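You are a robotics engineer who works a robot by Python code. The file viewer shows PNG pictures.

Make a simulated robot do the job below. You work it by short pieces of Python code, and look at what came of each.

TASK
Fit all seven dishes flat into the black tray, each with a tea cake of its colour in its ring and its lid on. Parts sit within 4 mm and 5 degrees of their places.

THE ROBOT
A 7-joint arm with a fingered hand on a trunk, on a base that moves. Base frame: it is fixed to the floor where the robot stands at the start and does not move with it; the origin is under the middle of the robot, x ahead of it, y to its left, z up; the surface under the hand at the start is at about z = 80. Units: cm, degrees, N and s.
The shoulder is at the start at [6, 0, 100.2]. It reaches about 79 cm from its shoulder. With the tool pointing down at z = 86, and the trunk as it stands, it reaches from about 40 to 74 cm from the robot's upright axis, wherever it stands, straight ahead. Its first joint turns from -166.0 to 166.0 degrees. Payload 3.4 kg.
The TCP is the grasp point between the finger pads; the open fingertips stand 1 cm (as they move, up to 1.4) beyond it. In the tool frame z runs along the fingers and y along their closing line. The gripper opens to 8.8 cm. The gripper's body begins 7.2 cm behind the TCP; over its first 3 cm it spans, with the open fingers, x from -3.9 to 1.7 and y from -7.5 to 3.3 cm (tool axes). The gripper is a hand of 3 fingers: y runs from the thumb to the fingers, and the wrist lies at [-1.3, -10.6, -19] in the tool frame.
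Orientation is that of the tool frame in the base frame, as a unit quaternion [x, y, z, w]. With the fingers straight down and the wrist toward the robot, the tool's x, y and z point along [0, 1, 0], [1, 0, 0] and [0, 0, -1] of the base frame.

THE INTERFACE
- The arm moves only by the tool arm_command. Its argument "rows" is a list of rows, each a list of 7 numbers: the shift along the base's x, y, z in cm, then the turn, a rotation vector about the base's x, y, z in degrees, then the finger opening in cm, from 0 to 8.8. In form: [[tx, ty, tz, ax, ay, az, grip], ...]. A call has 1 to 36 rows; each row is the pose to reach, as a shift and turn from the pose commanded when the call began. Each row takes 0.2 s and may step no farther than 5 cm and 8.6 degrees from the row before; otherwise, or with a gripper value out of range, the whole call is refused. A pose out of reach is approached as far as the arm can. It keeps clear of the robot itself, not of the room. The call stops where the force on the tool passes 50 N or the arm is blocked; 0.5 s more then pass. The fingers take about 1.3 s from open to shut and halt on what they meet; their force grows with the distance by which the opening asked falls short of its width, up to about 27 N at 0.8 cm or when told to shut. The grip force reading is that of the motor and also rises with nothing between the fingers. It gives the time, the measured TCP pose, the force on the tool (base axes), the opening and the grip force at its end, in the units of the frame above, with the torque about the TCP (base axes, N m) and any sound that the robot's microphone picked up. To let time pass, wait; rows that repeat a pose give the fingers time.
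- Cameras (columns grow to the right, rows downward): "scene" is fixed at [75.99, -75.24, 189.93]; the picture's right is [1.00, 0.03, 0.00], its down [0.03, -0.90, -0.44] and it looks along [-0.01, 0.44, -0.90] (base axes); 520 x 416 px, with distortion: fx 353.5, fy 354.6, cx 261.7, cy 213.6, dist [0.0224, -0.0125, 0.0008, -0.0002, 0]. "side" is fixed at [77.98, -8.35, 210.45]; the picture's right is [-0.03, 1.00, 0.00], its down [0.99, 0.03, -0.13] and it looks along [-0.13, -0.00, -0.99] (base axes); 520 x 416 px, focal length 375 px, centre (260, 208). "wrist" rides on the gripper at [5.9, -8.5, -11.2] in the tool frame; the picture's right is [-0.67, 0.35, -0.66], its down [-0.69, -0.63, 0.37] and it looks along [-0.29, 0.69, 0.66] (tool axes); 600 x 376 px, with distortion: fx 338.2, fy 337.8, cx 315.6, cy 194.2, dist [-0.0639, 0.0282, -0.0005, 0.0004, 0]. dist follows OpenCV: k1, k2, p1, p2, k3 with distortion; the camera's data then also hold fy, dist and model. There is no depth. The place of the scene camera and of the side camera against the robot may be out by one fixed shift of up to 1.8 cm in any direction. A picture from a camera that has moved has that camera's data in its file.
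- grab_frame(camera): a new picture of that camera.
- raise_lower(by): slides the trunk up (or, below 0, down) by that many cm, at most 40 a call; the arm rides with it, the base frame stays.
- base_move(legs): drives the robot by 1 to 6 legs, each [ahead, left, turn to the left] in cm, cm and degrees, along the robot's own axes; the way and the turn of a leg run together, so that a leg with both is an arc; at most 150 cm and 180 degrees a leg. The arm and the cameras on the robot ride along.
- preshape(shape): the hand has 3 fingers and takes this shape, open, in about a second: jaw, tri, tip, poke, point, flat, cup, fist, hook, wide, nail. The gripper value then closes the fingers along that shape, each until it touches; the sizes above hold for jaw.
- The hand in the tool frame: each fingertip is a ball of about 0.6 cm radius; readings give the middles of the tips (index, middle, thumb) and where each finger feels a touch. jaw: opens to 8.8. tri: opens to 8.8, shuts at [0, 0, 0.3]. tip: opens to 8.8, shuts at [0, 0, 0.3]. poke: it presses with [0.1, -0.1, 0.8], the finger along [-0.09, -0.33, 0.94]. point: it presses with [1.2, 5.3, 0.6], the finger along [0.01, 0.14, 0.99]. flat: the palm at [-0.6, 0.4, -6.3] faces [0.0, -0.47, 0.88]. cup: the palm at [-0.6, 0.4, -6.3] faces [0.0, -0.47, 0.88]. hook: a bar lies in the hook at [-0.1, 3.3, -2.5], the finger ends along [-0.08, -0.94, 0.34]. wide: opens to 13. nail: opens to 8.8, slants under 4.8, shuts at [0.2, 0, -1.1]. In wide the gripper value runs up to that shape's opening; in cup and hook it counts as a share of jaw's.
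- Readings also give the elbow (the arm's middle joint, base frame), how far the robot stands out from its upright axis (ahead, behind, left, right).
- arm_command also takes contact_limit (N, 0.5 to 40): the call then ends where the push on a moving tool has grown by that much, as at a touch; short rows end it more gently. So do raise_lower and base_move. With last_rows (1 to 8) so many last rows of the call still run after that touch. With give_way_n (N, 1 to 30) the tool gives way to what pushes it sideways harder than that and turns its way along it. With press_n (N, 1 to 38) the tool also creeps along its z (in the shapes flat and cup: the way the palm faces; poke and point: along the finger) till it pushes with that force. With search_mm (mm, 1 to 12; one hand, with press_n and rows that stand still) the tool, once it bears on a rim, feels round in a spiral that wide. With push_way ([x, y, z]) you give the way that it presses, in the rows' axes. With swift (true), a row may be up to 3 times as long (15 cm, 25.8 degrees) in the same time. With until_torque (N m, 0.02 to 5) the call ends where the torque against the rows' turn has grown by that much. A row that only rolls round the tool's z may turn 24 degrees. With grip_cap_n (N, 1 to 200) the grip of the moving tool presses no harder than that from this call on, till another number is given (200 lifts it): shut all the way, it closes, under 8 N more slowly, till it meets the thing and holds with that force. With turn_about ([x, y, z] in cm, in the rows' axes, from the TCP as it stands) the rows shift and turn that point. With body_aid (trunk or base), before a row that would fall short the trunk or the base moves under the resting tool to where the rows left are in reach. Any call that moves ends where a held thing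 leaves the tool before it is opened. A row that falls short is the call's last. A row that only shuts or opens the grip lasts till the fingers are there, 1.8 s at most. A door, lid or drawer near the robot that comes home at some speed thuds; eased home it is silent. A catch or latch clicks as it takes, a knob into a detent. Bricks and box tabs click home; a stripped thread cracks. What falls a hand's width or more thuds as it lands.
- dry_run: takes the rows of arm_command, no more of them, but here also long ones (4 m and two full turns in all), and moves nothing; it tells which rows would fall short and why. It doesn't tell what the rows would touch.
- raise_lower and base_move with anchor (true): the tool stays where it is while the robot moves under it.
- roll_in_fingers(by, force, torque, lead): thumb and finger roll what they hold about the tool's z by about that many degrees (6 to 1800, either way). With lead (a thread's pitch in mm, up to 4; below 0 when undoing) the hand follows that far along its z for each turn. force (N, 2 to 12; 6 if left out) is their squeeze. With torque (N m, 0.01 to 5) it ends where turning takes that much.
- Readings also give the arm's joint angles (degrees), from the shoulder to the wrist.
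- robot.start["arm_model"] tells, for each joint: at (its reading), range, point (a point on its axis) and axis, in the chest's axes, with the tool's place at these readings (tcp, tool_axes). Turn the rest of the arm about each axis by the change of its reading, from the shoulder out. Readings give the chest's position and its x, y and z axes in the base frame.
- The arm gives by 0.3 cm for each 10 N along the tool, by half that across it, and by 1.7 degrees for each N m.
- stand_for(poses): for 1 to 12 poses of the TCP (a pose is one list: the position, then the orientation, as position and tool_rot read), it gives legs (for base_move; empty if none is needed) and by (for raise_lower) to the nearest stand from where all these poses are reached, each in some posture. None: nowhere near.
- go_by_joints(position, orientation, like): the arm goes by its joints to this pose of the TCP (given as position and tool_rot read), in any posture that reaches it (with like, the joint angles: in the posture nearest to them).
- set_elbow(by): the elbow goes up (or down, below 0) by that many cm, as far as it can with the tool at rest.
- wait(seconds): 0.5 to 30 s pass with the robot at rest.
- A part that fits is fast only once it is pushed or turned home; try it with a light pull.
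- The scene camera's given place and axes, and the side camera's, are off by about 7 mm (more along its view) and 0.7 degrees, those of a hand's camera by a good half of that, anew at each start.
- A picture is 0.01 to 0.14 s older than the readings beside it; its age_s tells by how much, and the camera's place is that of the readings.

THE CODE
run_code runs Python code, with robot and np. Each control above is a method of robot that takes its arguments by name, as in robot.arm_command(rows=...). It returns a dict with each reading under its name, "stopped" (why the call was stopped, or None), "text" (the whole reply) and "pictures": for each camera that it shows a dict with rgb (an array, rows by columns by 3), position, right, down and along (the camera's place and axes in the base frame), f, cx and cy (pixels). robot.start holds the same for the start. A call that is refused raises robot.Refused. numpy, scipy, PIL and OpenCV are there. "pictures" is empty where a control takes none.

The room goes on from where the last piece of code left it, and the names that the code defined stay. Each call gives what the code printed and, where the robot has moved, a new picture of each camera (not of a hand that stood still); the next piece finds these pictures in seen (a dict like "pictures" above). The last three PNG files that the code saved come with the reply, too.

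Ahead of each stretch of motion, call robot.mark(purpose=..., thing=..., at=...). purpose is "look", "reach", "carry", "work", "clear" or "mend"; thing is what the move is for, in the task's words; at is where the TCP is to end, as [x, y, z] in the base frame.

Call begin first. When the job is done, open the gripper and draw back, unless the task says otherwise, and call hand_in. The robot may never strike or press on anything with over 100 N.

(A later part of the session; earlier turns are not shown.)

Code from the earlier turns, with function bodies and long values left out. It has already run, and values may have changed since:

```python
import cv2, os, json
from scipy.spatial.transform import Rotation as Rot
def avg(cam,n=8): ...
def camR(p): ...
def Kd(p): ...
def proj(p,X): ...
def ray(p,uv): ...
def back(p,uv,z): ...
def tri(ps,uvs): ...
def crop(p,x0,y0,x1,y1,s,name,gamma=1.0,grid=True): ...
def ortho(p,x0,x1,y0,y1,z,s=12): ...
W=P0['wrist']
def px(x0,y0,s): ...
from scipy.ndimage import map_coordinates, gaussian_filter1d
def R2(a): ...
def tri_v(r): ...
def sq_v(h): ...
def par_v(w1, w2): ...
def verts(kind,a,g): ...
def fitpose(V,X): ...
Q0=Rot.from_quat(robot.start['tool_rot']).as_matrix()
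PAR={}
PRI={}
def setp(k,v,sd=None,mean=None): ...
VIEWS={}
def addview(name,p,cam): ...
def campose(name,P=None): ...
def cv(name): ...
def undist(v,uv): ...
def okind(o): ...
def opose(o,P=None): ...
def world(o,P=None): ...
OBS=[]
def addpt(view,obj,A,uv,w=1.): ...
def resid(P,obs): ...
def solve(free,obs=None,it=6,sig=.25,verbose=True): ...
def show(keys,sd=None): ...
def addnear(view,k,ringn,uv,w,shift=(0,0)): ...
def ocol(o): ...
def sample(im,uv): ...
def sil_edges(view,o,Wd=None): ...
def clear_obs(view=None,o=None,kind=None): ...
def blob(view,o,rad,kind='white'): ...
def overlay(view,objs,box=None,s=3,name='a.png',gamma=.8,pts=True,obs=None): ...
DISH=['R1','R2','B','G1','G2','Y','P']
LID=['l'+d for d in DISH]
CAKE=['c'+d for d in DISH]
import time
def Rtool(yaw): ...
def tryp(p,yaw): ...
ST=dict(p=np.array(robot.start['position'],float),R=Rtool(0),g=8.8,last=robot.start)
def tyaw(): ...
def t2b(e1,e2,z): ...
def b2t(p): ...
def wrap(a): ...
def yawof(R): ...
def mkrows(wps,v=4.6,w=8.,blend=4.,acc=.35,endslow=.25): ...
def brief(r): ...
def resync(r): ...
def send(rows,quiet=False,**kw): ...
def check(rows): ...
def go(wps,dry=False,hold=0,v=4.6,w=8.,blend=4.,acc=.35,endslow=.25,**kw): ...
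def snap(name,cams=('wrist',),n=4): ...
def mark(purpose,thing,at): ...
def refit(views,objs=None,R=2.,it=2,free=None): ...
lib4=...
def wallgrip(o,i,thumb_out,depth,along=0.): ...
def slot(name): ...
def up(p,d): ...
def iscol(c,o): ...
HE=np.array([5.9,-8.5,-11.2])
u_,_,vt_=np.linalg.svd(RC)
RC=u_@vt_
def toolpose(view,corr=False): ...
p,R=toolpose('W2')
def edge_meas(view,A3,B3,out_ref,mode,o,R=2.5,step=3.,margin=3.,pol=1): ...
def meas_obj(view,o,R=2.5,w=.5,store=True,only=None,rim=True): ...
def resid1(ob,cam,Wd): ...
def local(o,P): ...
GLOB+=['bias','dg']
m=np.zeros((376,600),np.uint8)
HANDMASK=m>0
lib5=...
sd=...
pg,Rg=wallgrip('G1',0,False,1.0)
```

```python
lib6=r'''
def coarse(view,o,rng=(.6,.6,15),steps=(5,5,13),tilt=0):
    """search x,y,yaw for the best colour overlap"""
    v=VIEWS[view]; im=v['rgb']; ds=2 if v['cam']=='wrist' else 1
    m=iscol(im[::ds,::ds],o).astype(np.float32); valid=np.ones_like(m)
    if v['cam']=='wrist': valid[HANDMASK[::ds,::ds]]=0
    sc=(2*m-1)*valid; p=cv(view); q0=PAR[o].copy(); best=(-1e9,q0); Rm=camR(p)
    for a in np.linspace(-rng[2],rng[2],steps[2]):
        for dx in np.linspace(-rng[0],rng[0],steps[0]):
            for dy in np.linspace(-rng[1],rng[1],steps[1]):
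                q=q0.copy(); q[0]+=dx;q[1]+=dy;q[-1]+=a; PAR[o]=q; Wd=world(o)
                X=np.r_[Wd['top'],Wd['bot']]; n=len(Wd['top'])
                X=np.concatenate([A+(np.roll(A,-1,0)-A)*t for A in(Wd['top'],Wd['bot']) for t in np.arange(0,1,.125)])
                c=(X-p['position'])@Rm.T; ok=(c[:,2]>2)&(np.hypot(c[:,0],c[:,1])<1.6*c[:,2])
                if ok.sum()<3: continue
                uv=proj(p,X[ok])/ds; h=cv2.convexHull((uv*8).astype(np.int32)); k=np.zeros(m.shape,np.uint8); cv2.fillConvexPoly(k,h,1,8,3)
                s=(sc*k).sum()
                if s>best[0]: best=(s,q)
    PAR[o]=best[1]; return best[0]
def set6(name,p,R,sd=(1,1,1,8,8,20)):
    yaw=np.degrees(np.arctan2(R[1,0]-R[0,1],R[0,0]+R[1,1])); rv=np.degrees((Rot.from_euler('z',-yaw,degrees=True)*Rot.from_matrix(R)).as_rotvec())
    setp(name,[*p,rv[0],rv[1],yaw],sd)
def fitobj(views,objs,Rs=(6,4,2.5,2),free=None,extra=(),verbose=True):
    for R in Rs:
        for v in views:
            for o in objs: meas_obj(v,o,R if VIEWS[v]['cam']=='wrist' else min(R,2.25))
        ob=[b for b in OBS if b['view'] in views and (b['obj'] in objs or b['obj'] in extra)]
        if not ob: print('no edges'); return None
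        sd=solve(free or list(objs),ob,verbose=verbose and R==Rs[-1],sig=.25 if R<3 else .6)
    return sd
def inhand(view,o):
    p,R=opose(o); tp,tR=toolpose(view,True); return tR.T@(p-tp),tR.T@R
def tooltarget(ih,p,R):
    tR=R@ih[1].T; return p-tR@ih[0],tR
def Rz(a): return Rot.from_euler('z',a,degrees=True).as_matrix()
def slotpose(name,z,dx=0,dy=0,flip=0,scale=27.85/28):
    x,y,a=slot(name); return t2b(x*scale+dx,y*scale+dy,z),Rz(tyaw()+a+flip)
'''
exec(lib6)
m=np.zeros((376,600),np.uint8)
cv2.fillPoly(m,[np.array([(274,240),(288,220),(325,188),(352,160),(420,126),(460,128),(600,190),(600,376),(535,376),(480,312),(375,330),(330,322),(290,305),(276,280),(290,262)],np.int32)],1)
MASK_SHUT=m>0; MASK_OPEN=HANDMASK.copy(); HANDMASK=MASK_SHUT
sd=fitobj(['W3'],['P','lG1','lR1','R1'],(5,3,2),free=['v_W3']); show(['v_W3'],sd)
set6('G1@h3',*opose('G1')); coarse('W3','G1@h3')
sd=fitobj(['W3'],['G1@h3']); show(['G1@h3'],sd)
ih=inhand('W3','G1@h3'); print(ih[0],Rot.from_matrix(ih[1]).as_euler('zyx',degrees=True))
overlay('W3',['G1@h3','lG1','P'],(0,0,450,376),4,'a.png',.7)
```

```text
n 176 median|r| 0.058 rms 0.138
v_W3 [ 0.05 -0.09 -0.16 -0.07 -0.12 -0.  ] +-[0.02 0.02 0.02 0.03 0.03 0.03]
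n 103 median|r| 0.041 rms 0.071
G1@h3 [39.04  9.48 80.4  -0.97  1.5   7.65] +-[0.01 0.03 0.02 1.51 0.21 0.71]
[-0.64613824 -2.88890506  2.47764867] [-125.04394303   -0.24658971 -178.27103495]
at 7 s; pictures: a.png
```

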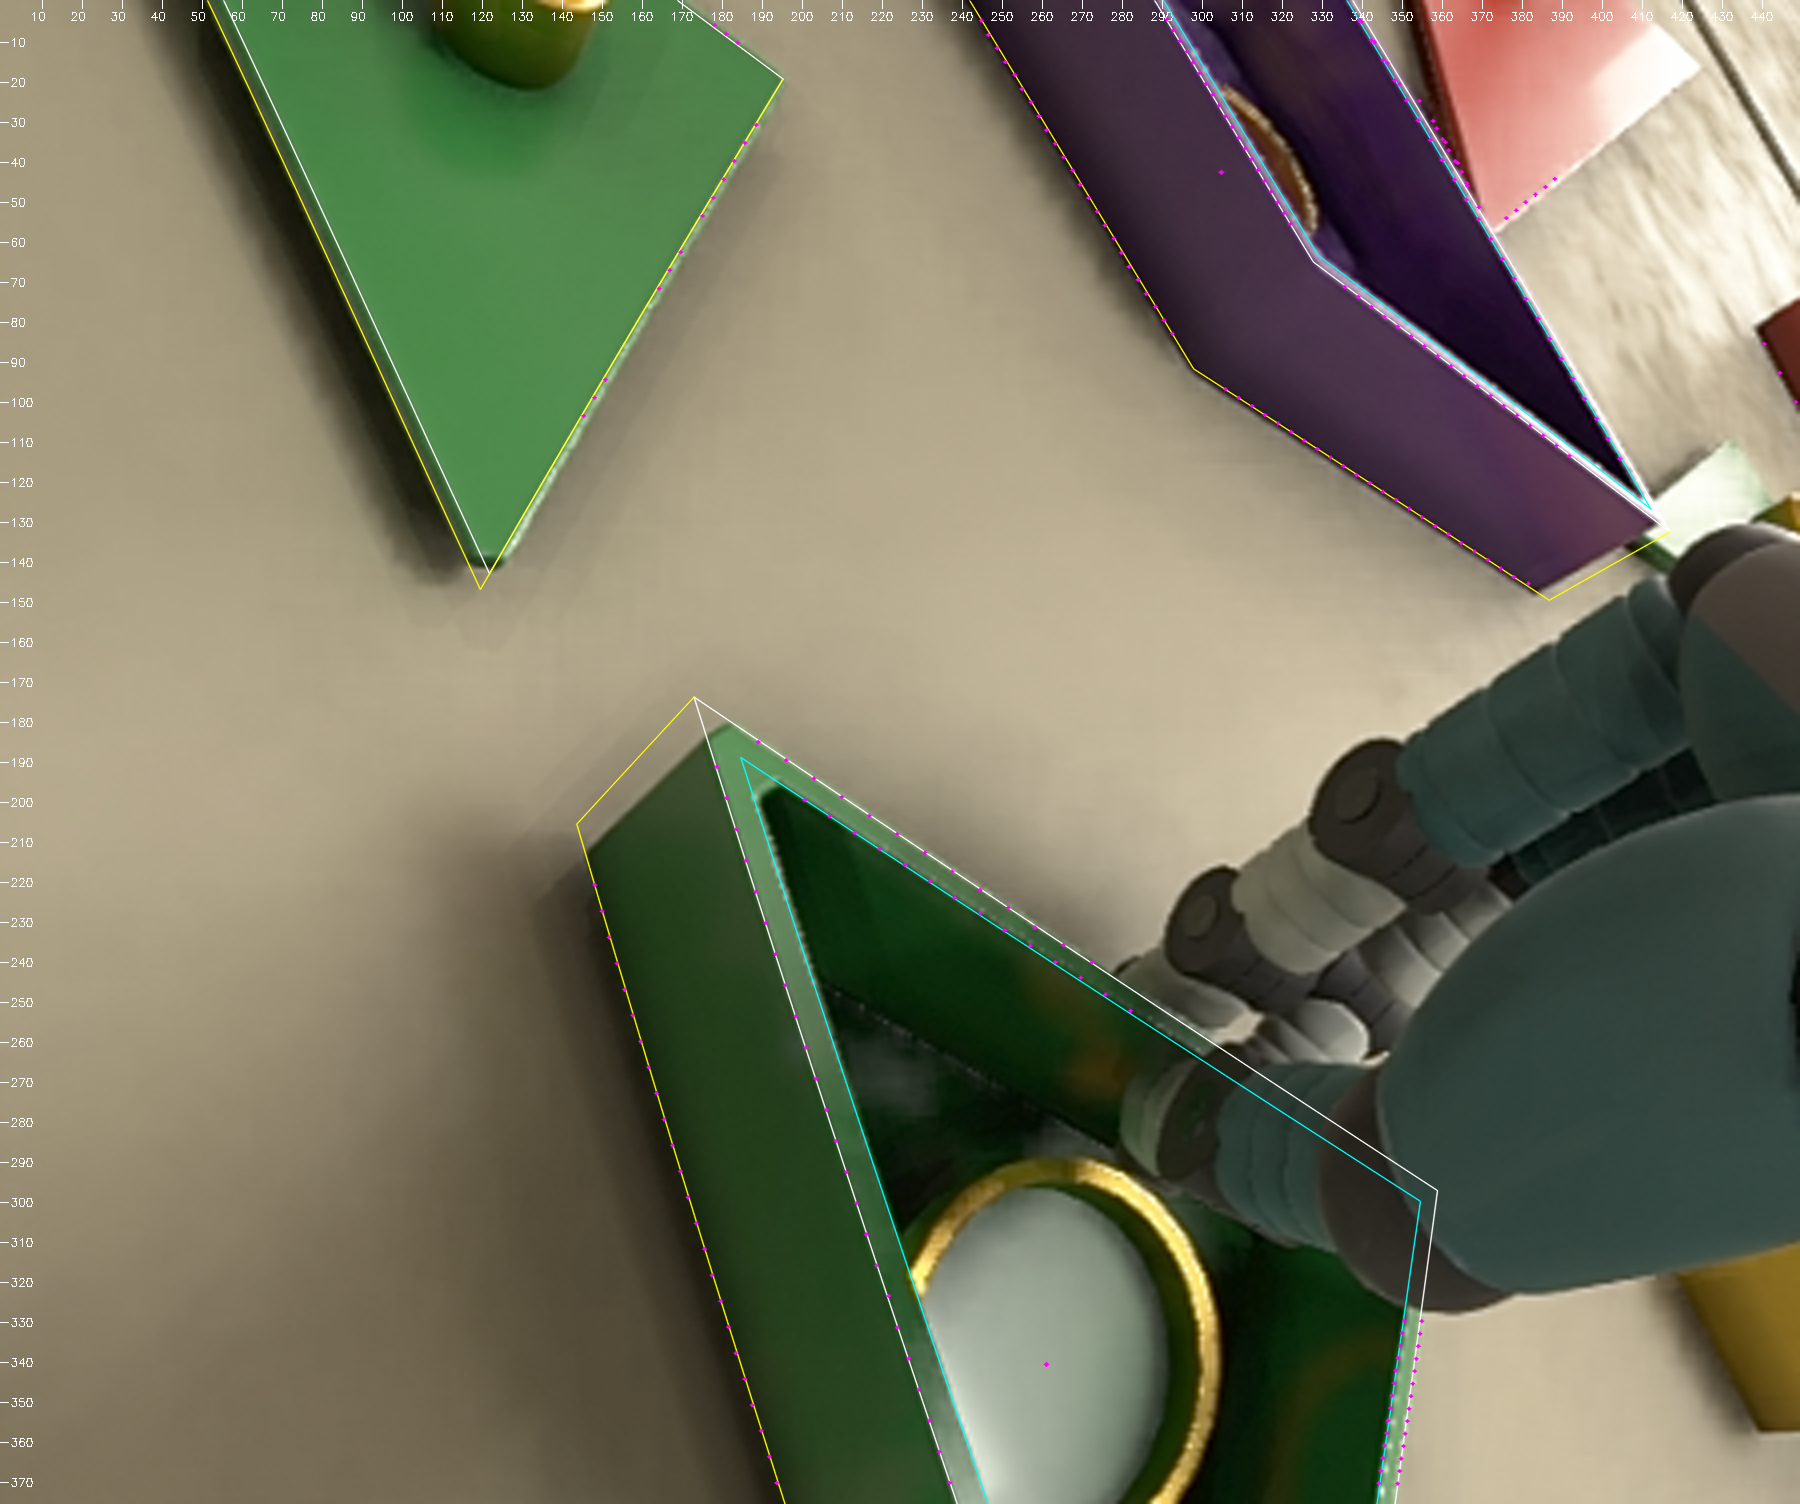

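```python
PAR['Tf'][0]=0.9; PRI['Tf']=(np.array([.9]),np.array([.2]))
zt=PAR['zt'][0]
def level(ih):
    # keep only the turn about the tool axis
    Rl=Rtool(0)@ih[1]; a=np.degrees(np.arctan2(Rl[1,0]-Rl[0,1],Rl[0,0]+Rl[1,1])); return ih[0],Rtool(0).T@Rz(a)
pt,Rt=tooltarget(level(ih),*slotpose('Si',zt+.9))
print(pt,yawof(Rt)-tyaw())
mark('carry','small green dish',pt)
p0=ST['p'].copy()
r=go([(up(p0,6),ST['R'],0),(np.r_[pt[:2],p0[2]+6],Rt,0),(up(pt,1.5),Rt,0)],v=4,w=7,blend=3)
snap('4',('wrist','side','scene'),6)
tp,tR=toolpose('W4'); print(tp,ST['p'])
set6('G1@h4',tp+tR@ih[0],tR@ih[1])
overlay('W4',['G1@h4','Y','T','R1'],None,3,'a.png',.7)
```

```text
[ 59.15099215 -10.85966633  83.73496945] -54.95233612191283
{'stopped': None, 't': 11.1, 'position': [59.16, -11.01, 84.91], 'force': [-0.5, -0.4, -0.9], 'ft_torque': [-0.07, -0.05, 0.0], 'grip_width': 0.01, 'grasp_force': 26.9, 'fingertips': [[0.6, 0.31, 0.45], [-0.79, 0.41, 0.37], [0.2, -0.56, 0.22]], 'joint angles': [-22.5, 40.6, -40.2, 93.5, 19.6, 20.8, 14.9]} trunk [-47.5, 11.5] base [0.19, 0.05, -0.0]
   {'touch': [[0.5, 0.18, 0.37], [-0.71, -0.08, 0.31], [0.22, -0.32, 0.22]], "joints allow a turn about the tool's z of": [80.0, -110.0]}
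   meas-cmd [ 0.01 -0.15 -0.33] [ 0.1   0.05 -0.13]
[ 59.20352006 -11.01423324  84.68564718] [ 59.151 -10.86   85.235]
at 11 s; pictures: scene, wrist, side, a.png
```

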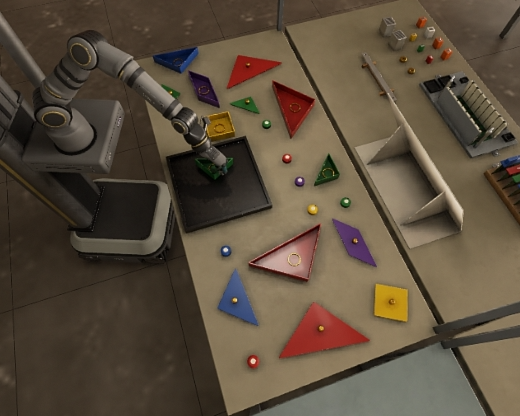

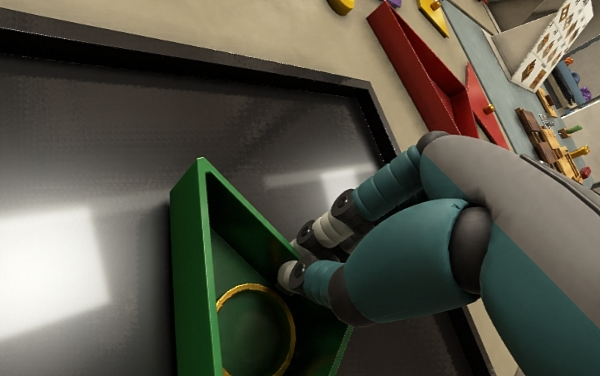

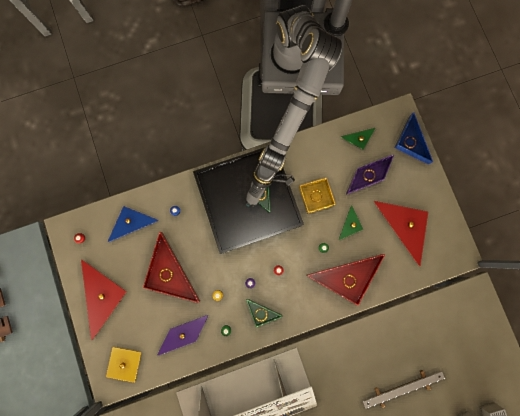

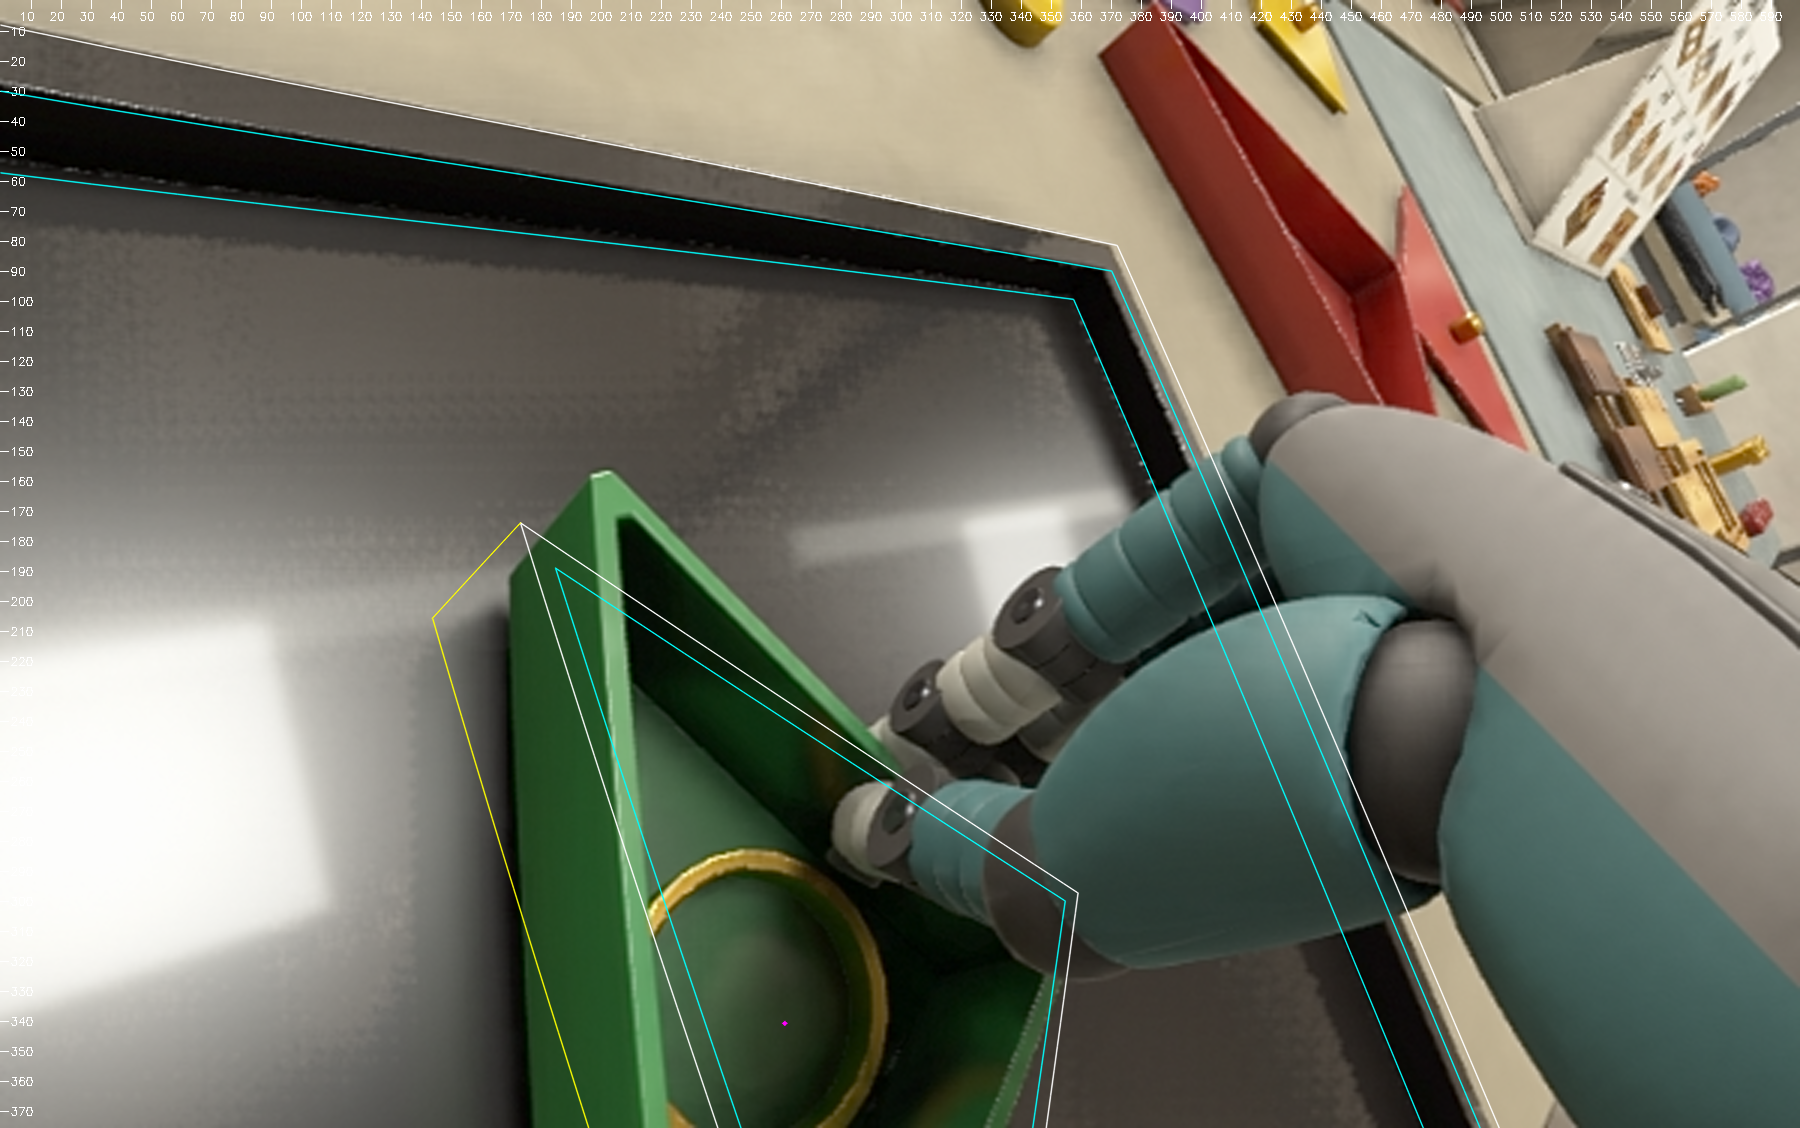

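```python
def rel(o):
    p,R=opose(o); up_=R[:,2]; yaw=np.degrees(np.arctan2(R[1,0]-R[0,1],R[0,0]+R[1,1]))
    t=R2(-tyaw())@up_[:2]
    return 'tray xy',b2t(p).round(2),'z',round(p[2],2),'yaw',round(wrap(yaw-tyaw()),1),'lean(e1,e2)',np.degrees(t).round(1),'low z',world(o)['bot'][:,2].round(2)
PRI['v_W4']=(np.zeros(6),np.array([.15]*3+[.12]*3))
for k in PAR:
    if k.startswith('v_'): PRI[k]=(np.zeros(6),np.array([.12]*3+[.1]*3))
sd=fitobj(['W4'],['T','R2','lR2'],(5,3,2),free=['v_W4']); show(['v_W4'],sd)
coarse('W4','G1@h4',(.9,.9,18),(7,7,13))
sd=fitobj(['W4'],['G1@h4']); show(['G1@h4'],sd); print(rel('G1@h4'))
sd=fitobj(['W4','C4','S4'],['G1@h4'],(2.5,2)); show(['G1@h4'],sd); print(rel('G1@h4'))
print(toolpose('W4',True)[0],ST['p'],slot('Si'))
overlay('W4',['G1@h4','Y','T','R2','lR2'],None,3,'a.png',.7)
overlay('C4',['G1@h4','Y','T'],(160,120,280,240),10,'b.png',.7)
```

```text
n 133 median|r| 0.075 rms 0.125
v_W4 [ 0.2   0.19 -0.16 -0.16 -0.08  0.02] +-[0.04 0.04 0.1  0.05 0.05 0.05]
n 103 median|r| 0.087 rms 0.13
G1@h4 [ 56.48  -9.4   82.5   -2.85  -0.37 -84.25] +-[0.02 0.02 0.03 1.53 0.15 0.68]
('tray xy', array([0.22, 4.41]), 'z', np.float64(82.5), 'yaw', np.float64(-105.4), 'lean(e1,e2)', array([ 2.8, -0.4]), 'low z', array([82.52, 82.14, 82.82]))
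n 128 median|r| 0.091 rms 0.166
G1@h4 [ 56.49  -9.39  82.5   -2.4   -0.37 -84.04] +-[0.01 0.01 0.02 0.67 0.15 0.3 ]
('tray xy', array([0.23, 4.41]), 'z', np.float64(82.5), 'yaw', np.float64(-105.2), 'lean(e1,e2)', array([ 2.4, -0.3]), 'low z', array([82.53, 82.2 , 82.77]))
[ 58.98994856 -11.11653034  84.88126638] [ 59.151 -10.86   85.235] (0, np.float64(4.100505063388334), -90)
at 11 s; pictures: a.png, b.png
```

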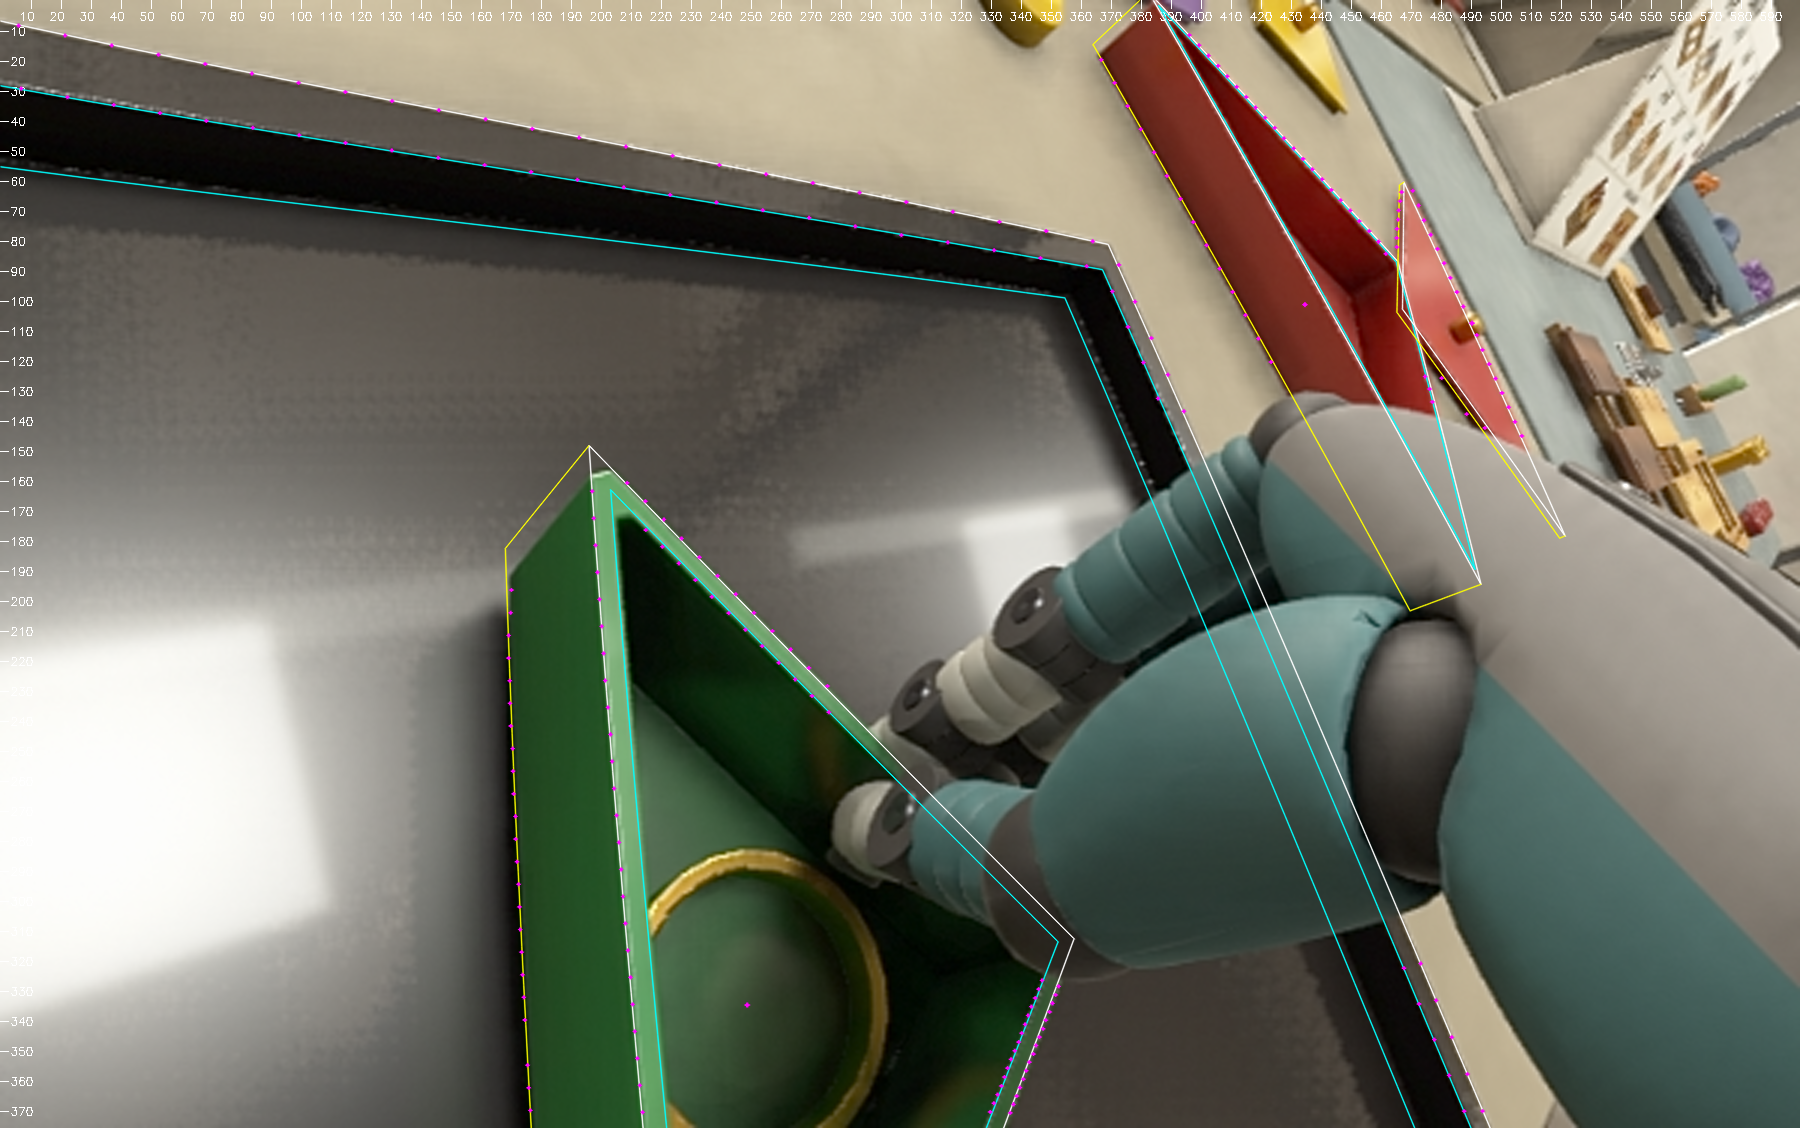

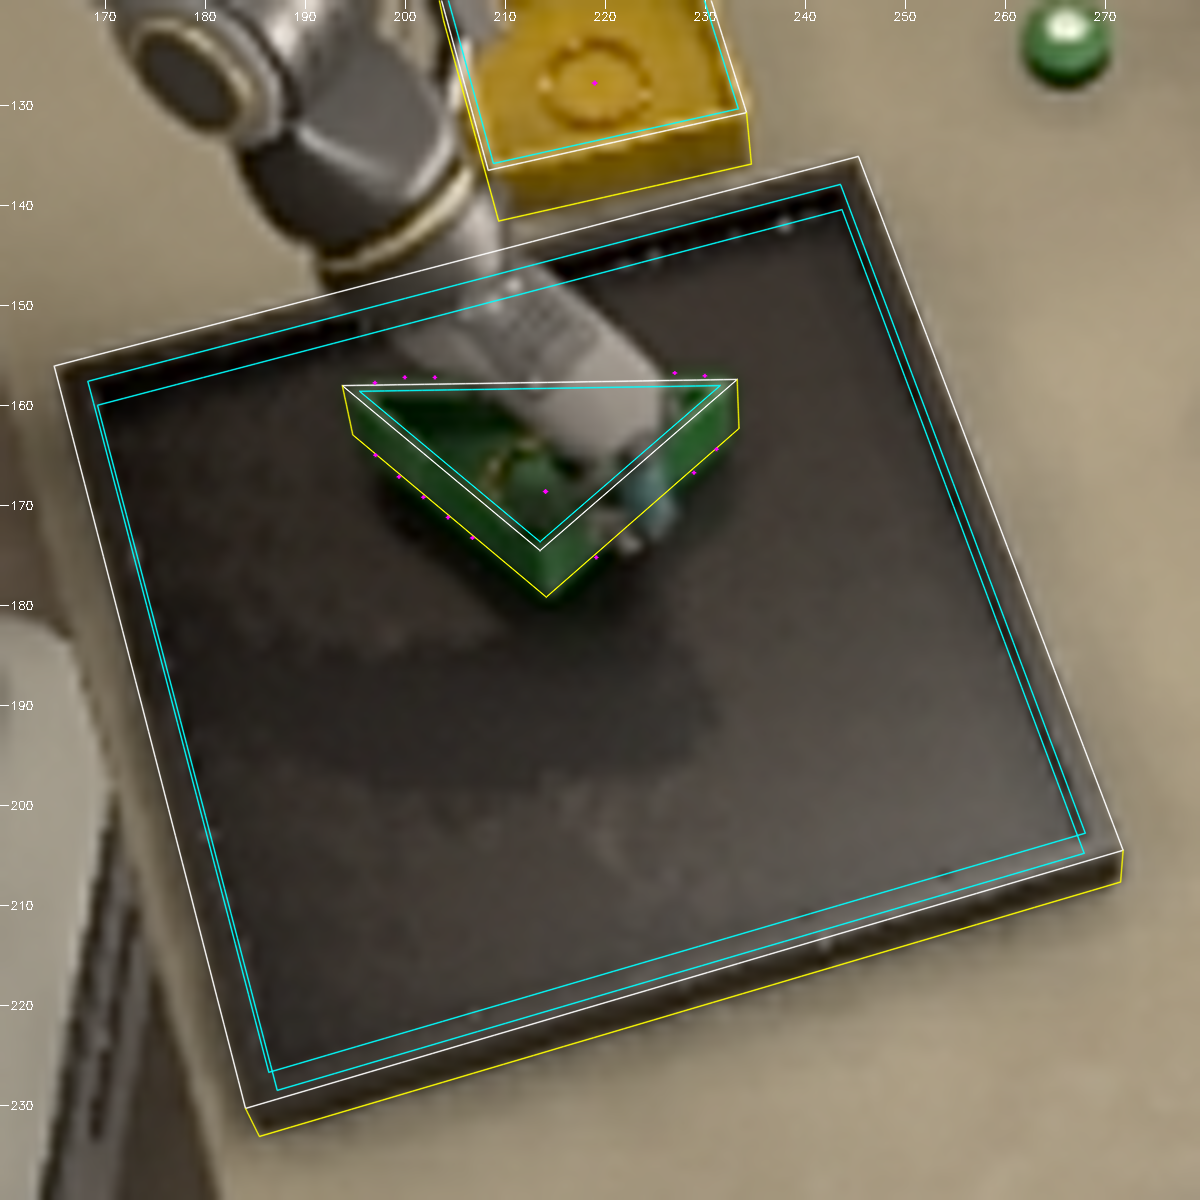

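```python
PAR['Tf'][0]=1.0; PRI['Tf']=(np.array([1.]),np.array([.1]))
def steer(view,o,pt,Rt,tilt=True):
    """command that brings the seen part to (pt,Rt), as a step from the present command"""
    p,R=opose(o); tp,tR=toolpose(view,True)
    if tilt: dR=Rt@R.T
    else:
        D=Rt@R.T; dR=Rz(np.degrees(np.arctan2(D[1,0]-D[0,1],D[0,0]+D[1,1])))
    newtp=pt+dR@(tp-p)
    return ST['p']+(newtp-tp),dR@ST['R']
p1,R1_=steer('W4','G1@h4',*slotpose('Si',zt+1.0+.55),tilt=False)
R1_=Rz(-5)@R1_
print(p1-ST['p'],yawof(R1_)-yawof(ST['R']))
r=go([(p1,R1_,0)],v=2,w=5,hold=2,grip_cap_n=12)
ih=inhand('W4','G1@h4')
snap('5',('wrist','scene'),6)
PRI['v_W5']=(np.zeros(6),np.array([.12]*3+[.1]*3))
tp,tR=toolpose('W5'); set6('G1@h5',tp+tR@ih[0],tR@ih[1])
sd=fitobj(['W5'],['T','R2','lR2'],(5,3,2),free=['v_W5']); show(['v_W5'],sd)
coarse('W5','G1@h5',(.6,.6,12),(5,5,9))
sd=fitobj(['W5'],['G1@h5']); sd=fitobj(['W5','C5'],['G1@h5'],(2.5,2)); print(rel('G1@h5'))
print(toolpose('W5',True)[0],ST['p'],slot('Si'))
overlay('W5',['G1@h5','T','R2','lR2'],None,3,'a.png',.7)
```

```text
[ 0.26847362  0.321609   -0.59332271] 10.177618728232655
{'stopped': None, 't': 12.7, 'position': [59.48, -10.56, 84.64], 'force': [1.0, -0.3, -1.1], 'ft_torque': [-0.03, 0.0, 0.01], 'grip_width': 0.01, 'grasp_force': 12.1, 'fingertips': [[0.31, 0.38, 0.42], [-0.84, 0.21, 0.18], [0.17, -0.78, 0.35]], 'joint angles': [-11.4, 36.8, -27.6, 94.1, 20.4, 17.2, 0.0]} trunk [-47.5, 11.5] base [0.19, 0.05, -0.0]
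   {'mean force': [-0.07, 0.18, -0.83], 'touch': [[0.34, 0.18, 0.4], [-0.81, -0.15, 0.3], [0.11, -0.31, 0.24]], "joints allow a turn about the tool's z of": [90.0, -100.0]}
   meas-cmd [ 0.06 -0.02 -0.  ] [ 0.25  0.03 -0.03]
n 106 median|r| 0.053 rms 0.134
v_W5 [ 0.1   0.21 -0.11 -0.13 -0.07 -0.01] +-[0.05 0.04 0.1  0.06 0.05 0.05]
n 59 median|r| 0.176 rms 0.261
n 78 median|r| 0.169 rms 0.257
('tray xy', array([0.38, 4.11]), 'z', np.float64(81.77), 'yaw', np.float64(-103.4), 'lean(e1,e2)', array([2.7, 2.2]), 'low z', array([81.96, 81.38, 81.88]))
[ 59.36032512 -10.82382798  84.56705296] [ 59.419 -10.538  84.642] (0, np.float64(4.100505063388334), -90)
at 13 s; pictures: scene, wrist, side, a.png
```

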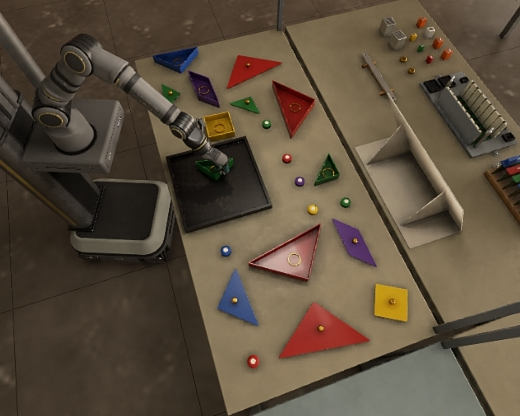

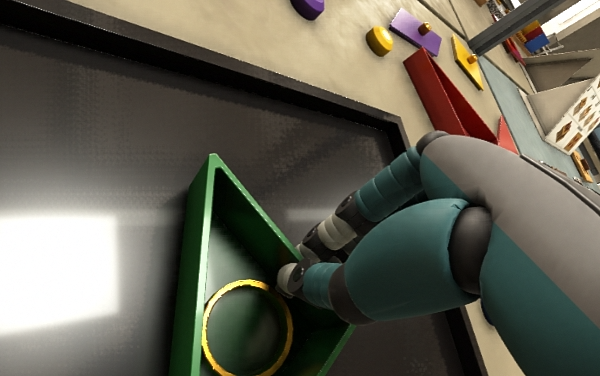

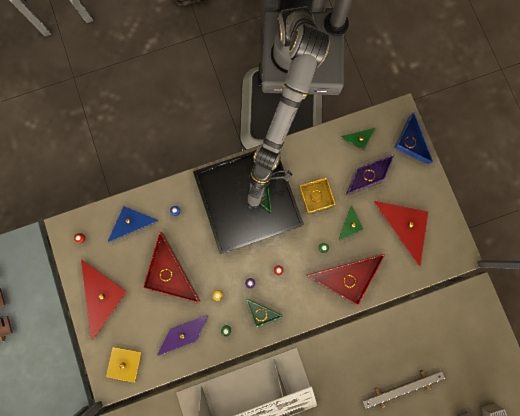

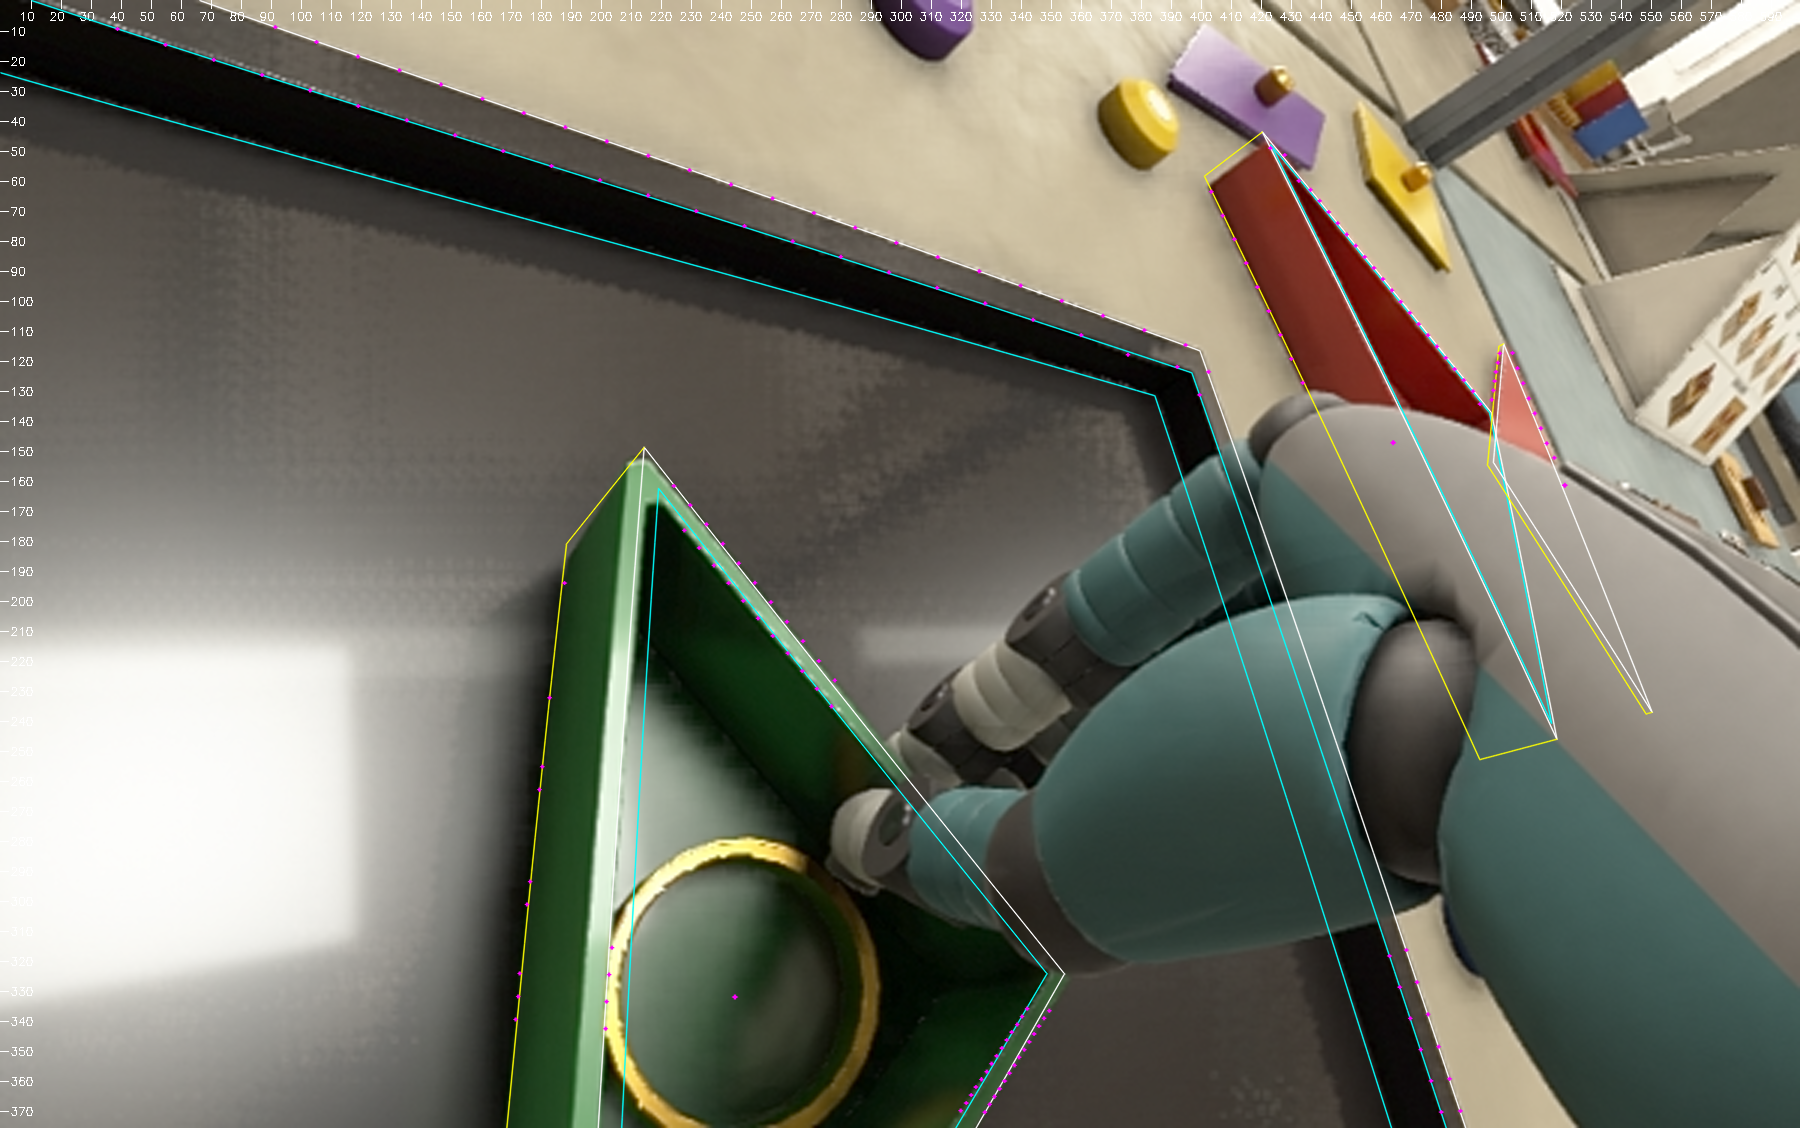

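```python
lib7=r'''
def score(views,o):
    ob=[b for v in views for b in meas_obj(v,o,2.,store=False)]
    if not ob: return 0
    r=np.concatenate([x/b['w'] for x,b in zip(resid(PAR,ob),ob)]); return float(np.exp(-(r/.7)**2).sum())
def robust(views,o,n=10,jit=(.15,.15,.15,1.5,1.5,2.),seed=0):
    rs=np.random.RandomState(seed); q0=PAR[o].copy(); res=[]
    j=np.array(jit) if len(q0)==6 else np.array(jit)[[0,1,5]]
    for k in range(n):
        PAR[o]=q0+(rs.randn(len(q0))*j if k else 0)
        try:
            for R in (7,4,2.5,2):
                ob=[b for v in views for b in meas_obj(v,o,R if VIEWS[v]['cam']=='wrist' else 2.,store=False,rim=R<5)]
                if ob: solve([o],ob,it=3,sig=.25 if R<3 else .6,verbose=False)
            res.append((score(views,o),PAR[o].copy()))
        except np.linalg.LinAlgError: pass
    res.sort(key=lambda x:-x[0]); PAR[o]=res[0][1]
    for v in views: meas_obj(v,o,2.)
    print(o,'scores',[round(s) for s,_ in res]); return res
'''
exec(lib7)
t=time.time(); robust(['W5','C5'],'G1@h5'); print(time.time()-t,rel('G1@h5'))
overlay('W5',['G1@h5','T'],(120,100,400,376),5,'a.png',.7)
```

```text
G1@h5 scores [73, 73, 73, 73, 73, 73, 73, 73, 73, 73]
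4.613086700439453 ('tray xy', array([0.5 , 4.07]), 'z', np.float64(81.88), 'yaw', np.float64(-102.9), 'lean(e1,e2)', array([1.2, 7.1]), 'low z', array([82.39, 81.58, 81.48]))
at 13 s; pictures: a.png
```

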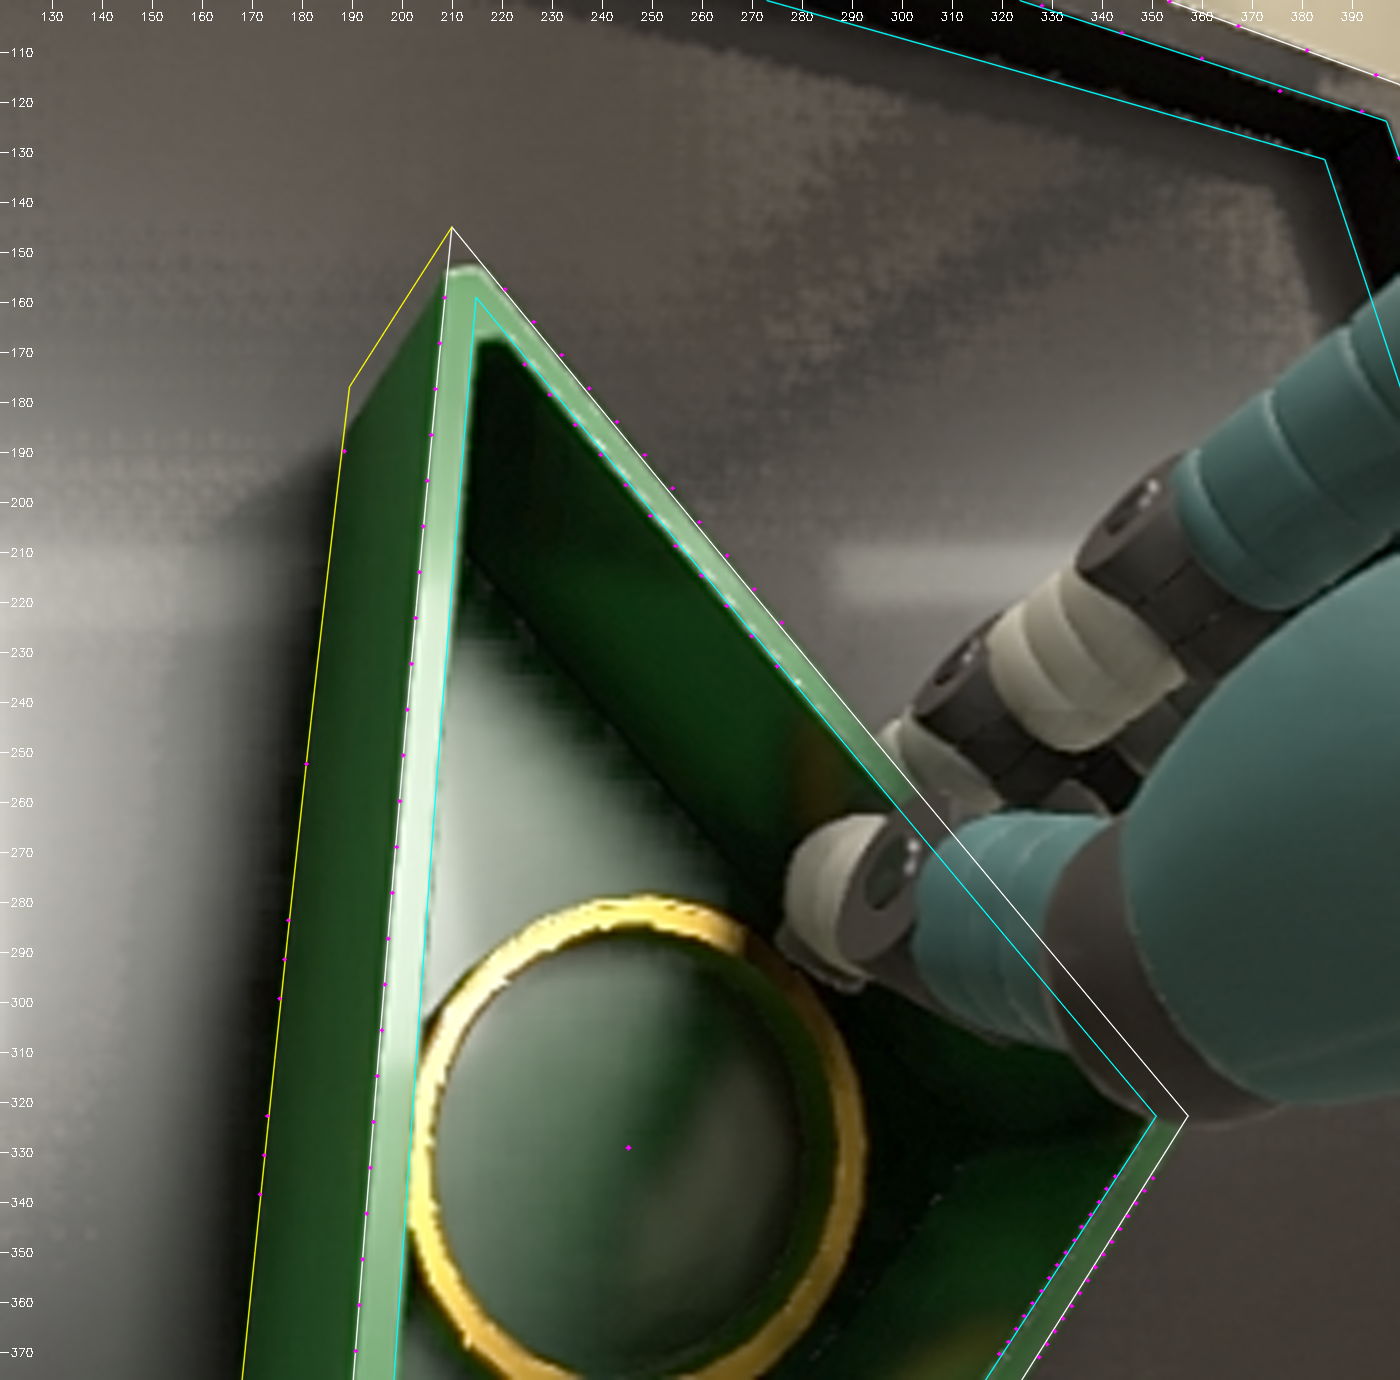

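```python
def look(n,o,prev,statics,cams=('wrist','scene'),ih=None,rng=(.6,.6,12),box=None,s=3):
    snap(n,cams,6); w='W'+n; PRI['v_'+w]=(np.zeros(6),np.array([.12]*3+[.1]*3))
    h=o+'@h'+n
    if ih is None: ih=inhand('W'+prev,o+'@h'+prev)
    tp,tR=toolpose(w); set6(h,tp+tR@ih[0],tR@ih[1])
    if statics: fitobj([w],statics,(5,3,2),free=['v_'+w]); show(['v_'+w])
    coarse(w,h,rng,(5,5,9))
    vs=[w]+[dict(side='S',scene='C')[c]+n for c in cams if c!='wrist']
    robust(vs,h,5); print(*rel(h))
    ih=inhand(w,h); Rl=Rtool(0)@ih[1]
    print('in hand',ih[0].round(2),'yaw',round(np.degrees(np.arctan2(Rl[1,0]-Rl[0,1],Rl[0,0]+Rl[1,1])),1),'lean(y,x)',np.degrees(Rl[:2,2]).round(1),' tcp seen-cmd',(toolpose(w,True)[0]-ST['p']).round(2))
    overlay(w,[h]+list(statics),box,s,'a.png',.7)
    return h
ih4=inhand('W4','G1@h4')
p1,R1_=tooltarget(level(ih4),*slotpose('Si',zt+1.0+.65,.2,-.1))
p1=p1+(ST['p']-toolpose('W5',True)[0])*.7
print(p1-ST['p'],yawof(R1_)-yawof(ST['R']))
r=go([(p1,R1_,0)],v=2,w=4,hold=4,grip_cap_n=200)
look('6','G1','5',['T','R2','lR2'],ih=ih4)
```

```text
[ 0.10127188 -0.07064239 -0.19630166] 4.8528052849679
{'stopped': None, 't': 14.4, 'position': [59.69, -10.5, 84.46], 'force': [-0.2, 0.8, -1.0], 'ft_torque': [0.0, 0.0, 0.01], 'grip_width': 0.01, 'grasp_force': 27.4, 'fingertips': [[0.57, 0.22, 0.39], [-0.6, 0.28, 0.25], [0.33, -0.56, 0.29]], 'joint angles': [-5.8, 36.0, -21.5, 93.8, 20.9, 16.3, -6.9]} trunk [-47.5, 11.5] base [0.19, 0.05, -0.0]
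   {'mean force': [0.03, 0.04, -0.74], 'touch': [[0.55, 0.0, 0.33], [-0.55, -0.11, 0.3], [0.29, -0.27, 0.27]], "joints allow a turn about the tool's z of": [90.0, -90.0]}
   meas-cmd [0.17 0.11 0.01] [ 0.    0.   -0.27]
n 89 median|r| 0.037 rms 0.093
v_W6 [ 0.06  0.17 -0.07 -0.08 -0.1   0.  ] 
G1@h6 scores [89, 89, 89, 89, 89]
tray xy [0.37 4.07] z 81.91 yaw -88.8 lean(e1,e2) [0.4 1.7] low z [82.03 81.78 81.88]
in hand [ 0.1  -2.94  2.52] yaw -48.6 lean(y,x) [-0.8  1.6]  tcp seen-cmd [-0.03 -0.1  -0.01]
at 14 s; pictures: scene, wrist, side, a.png
```

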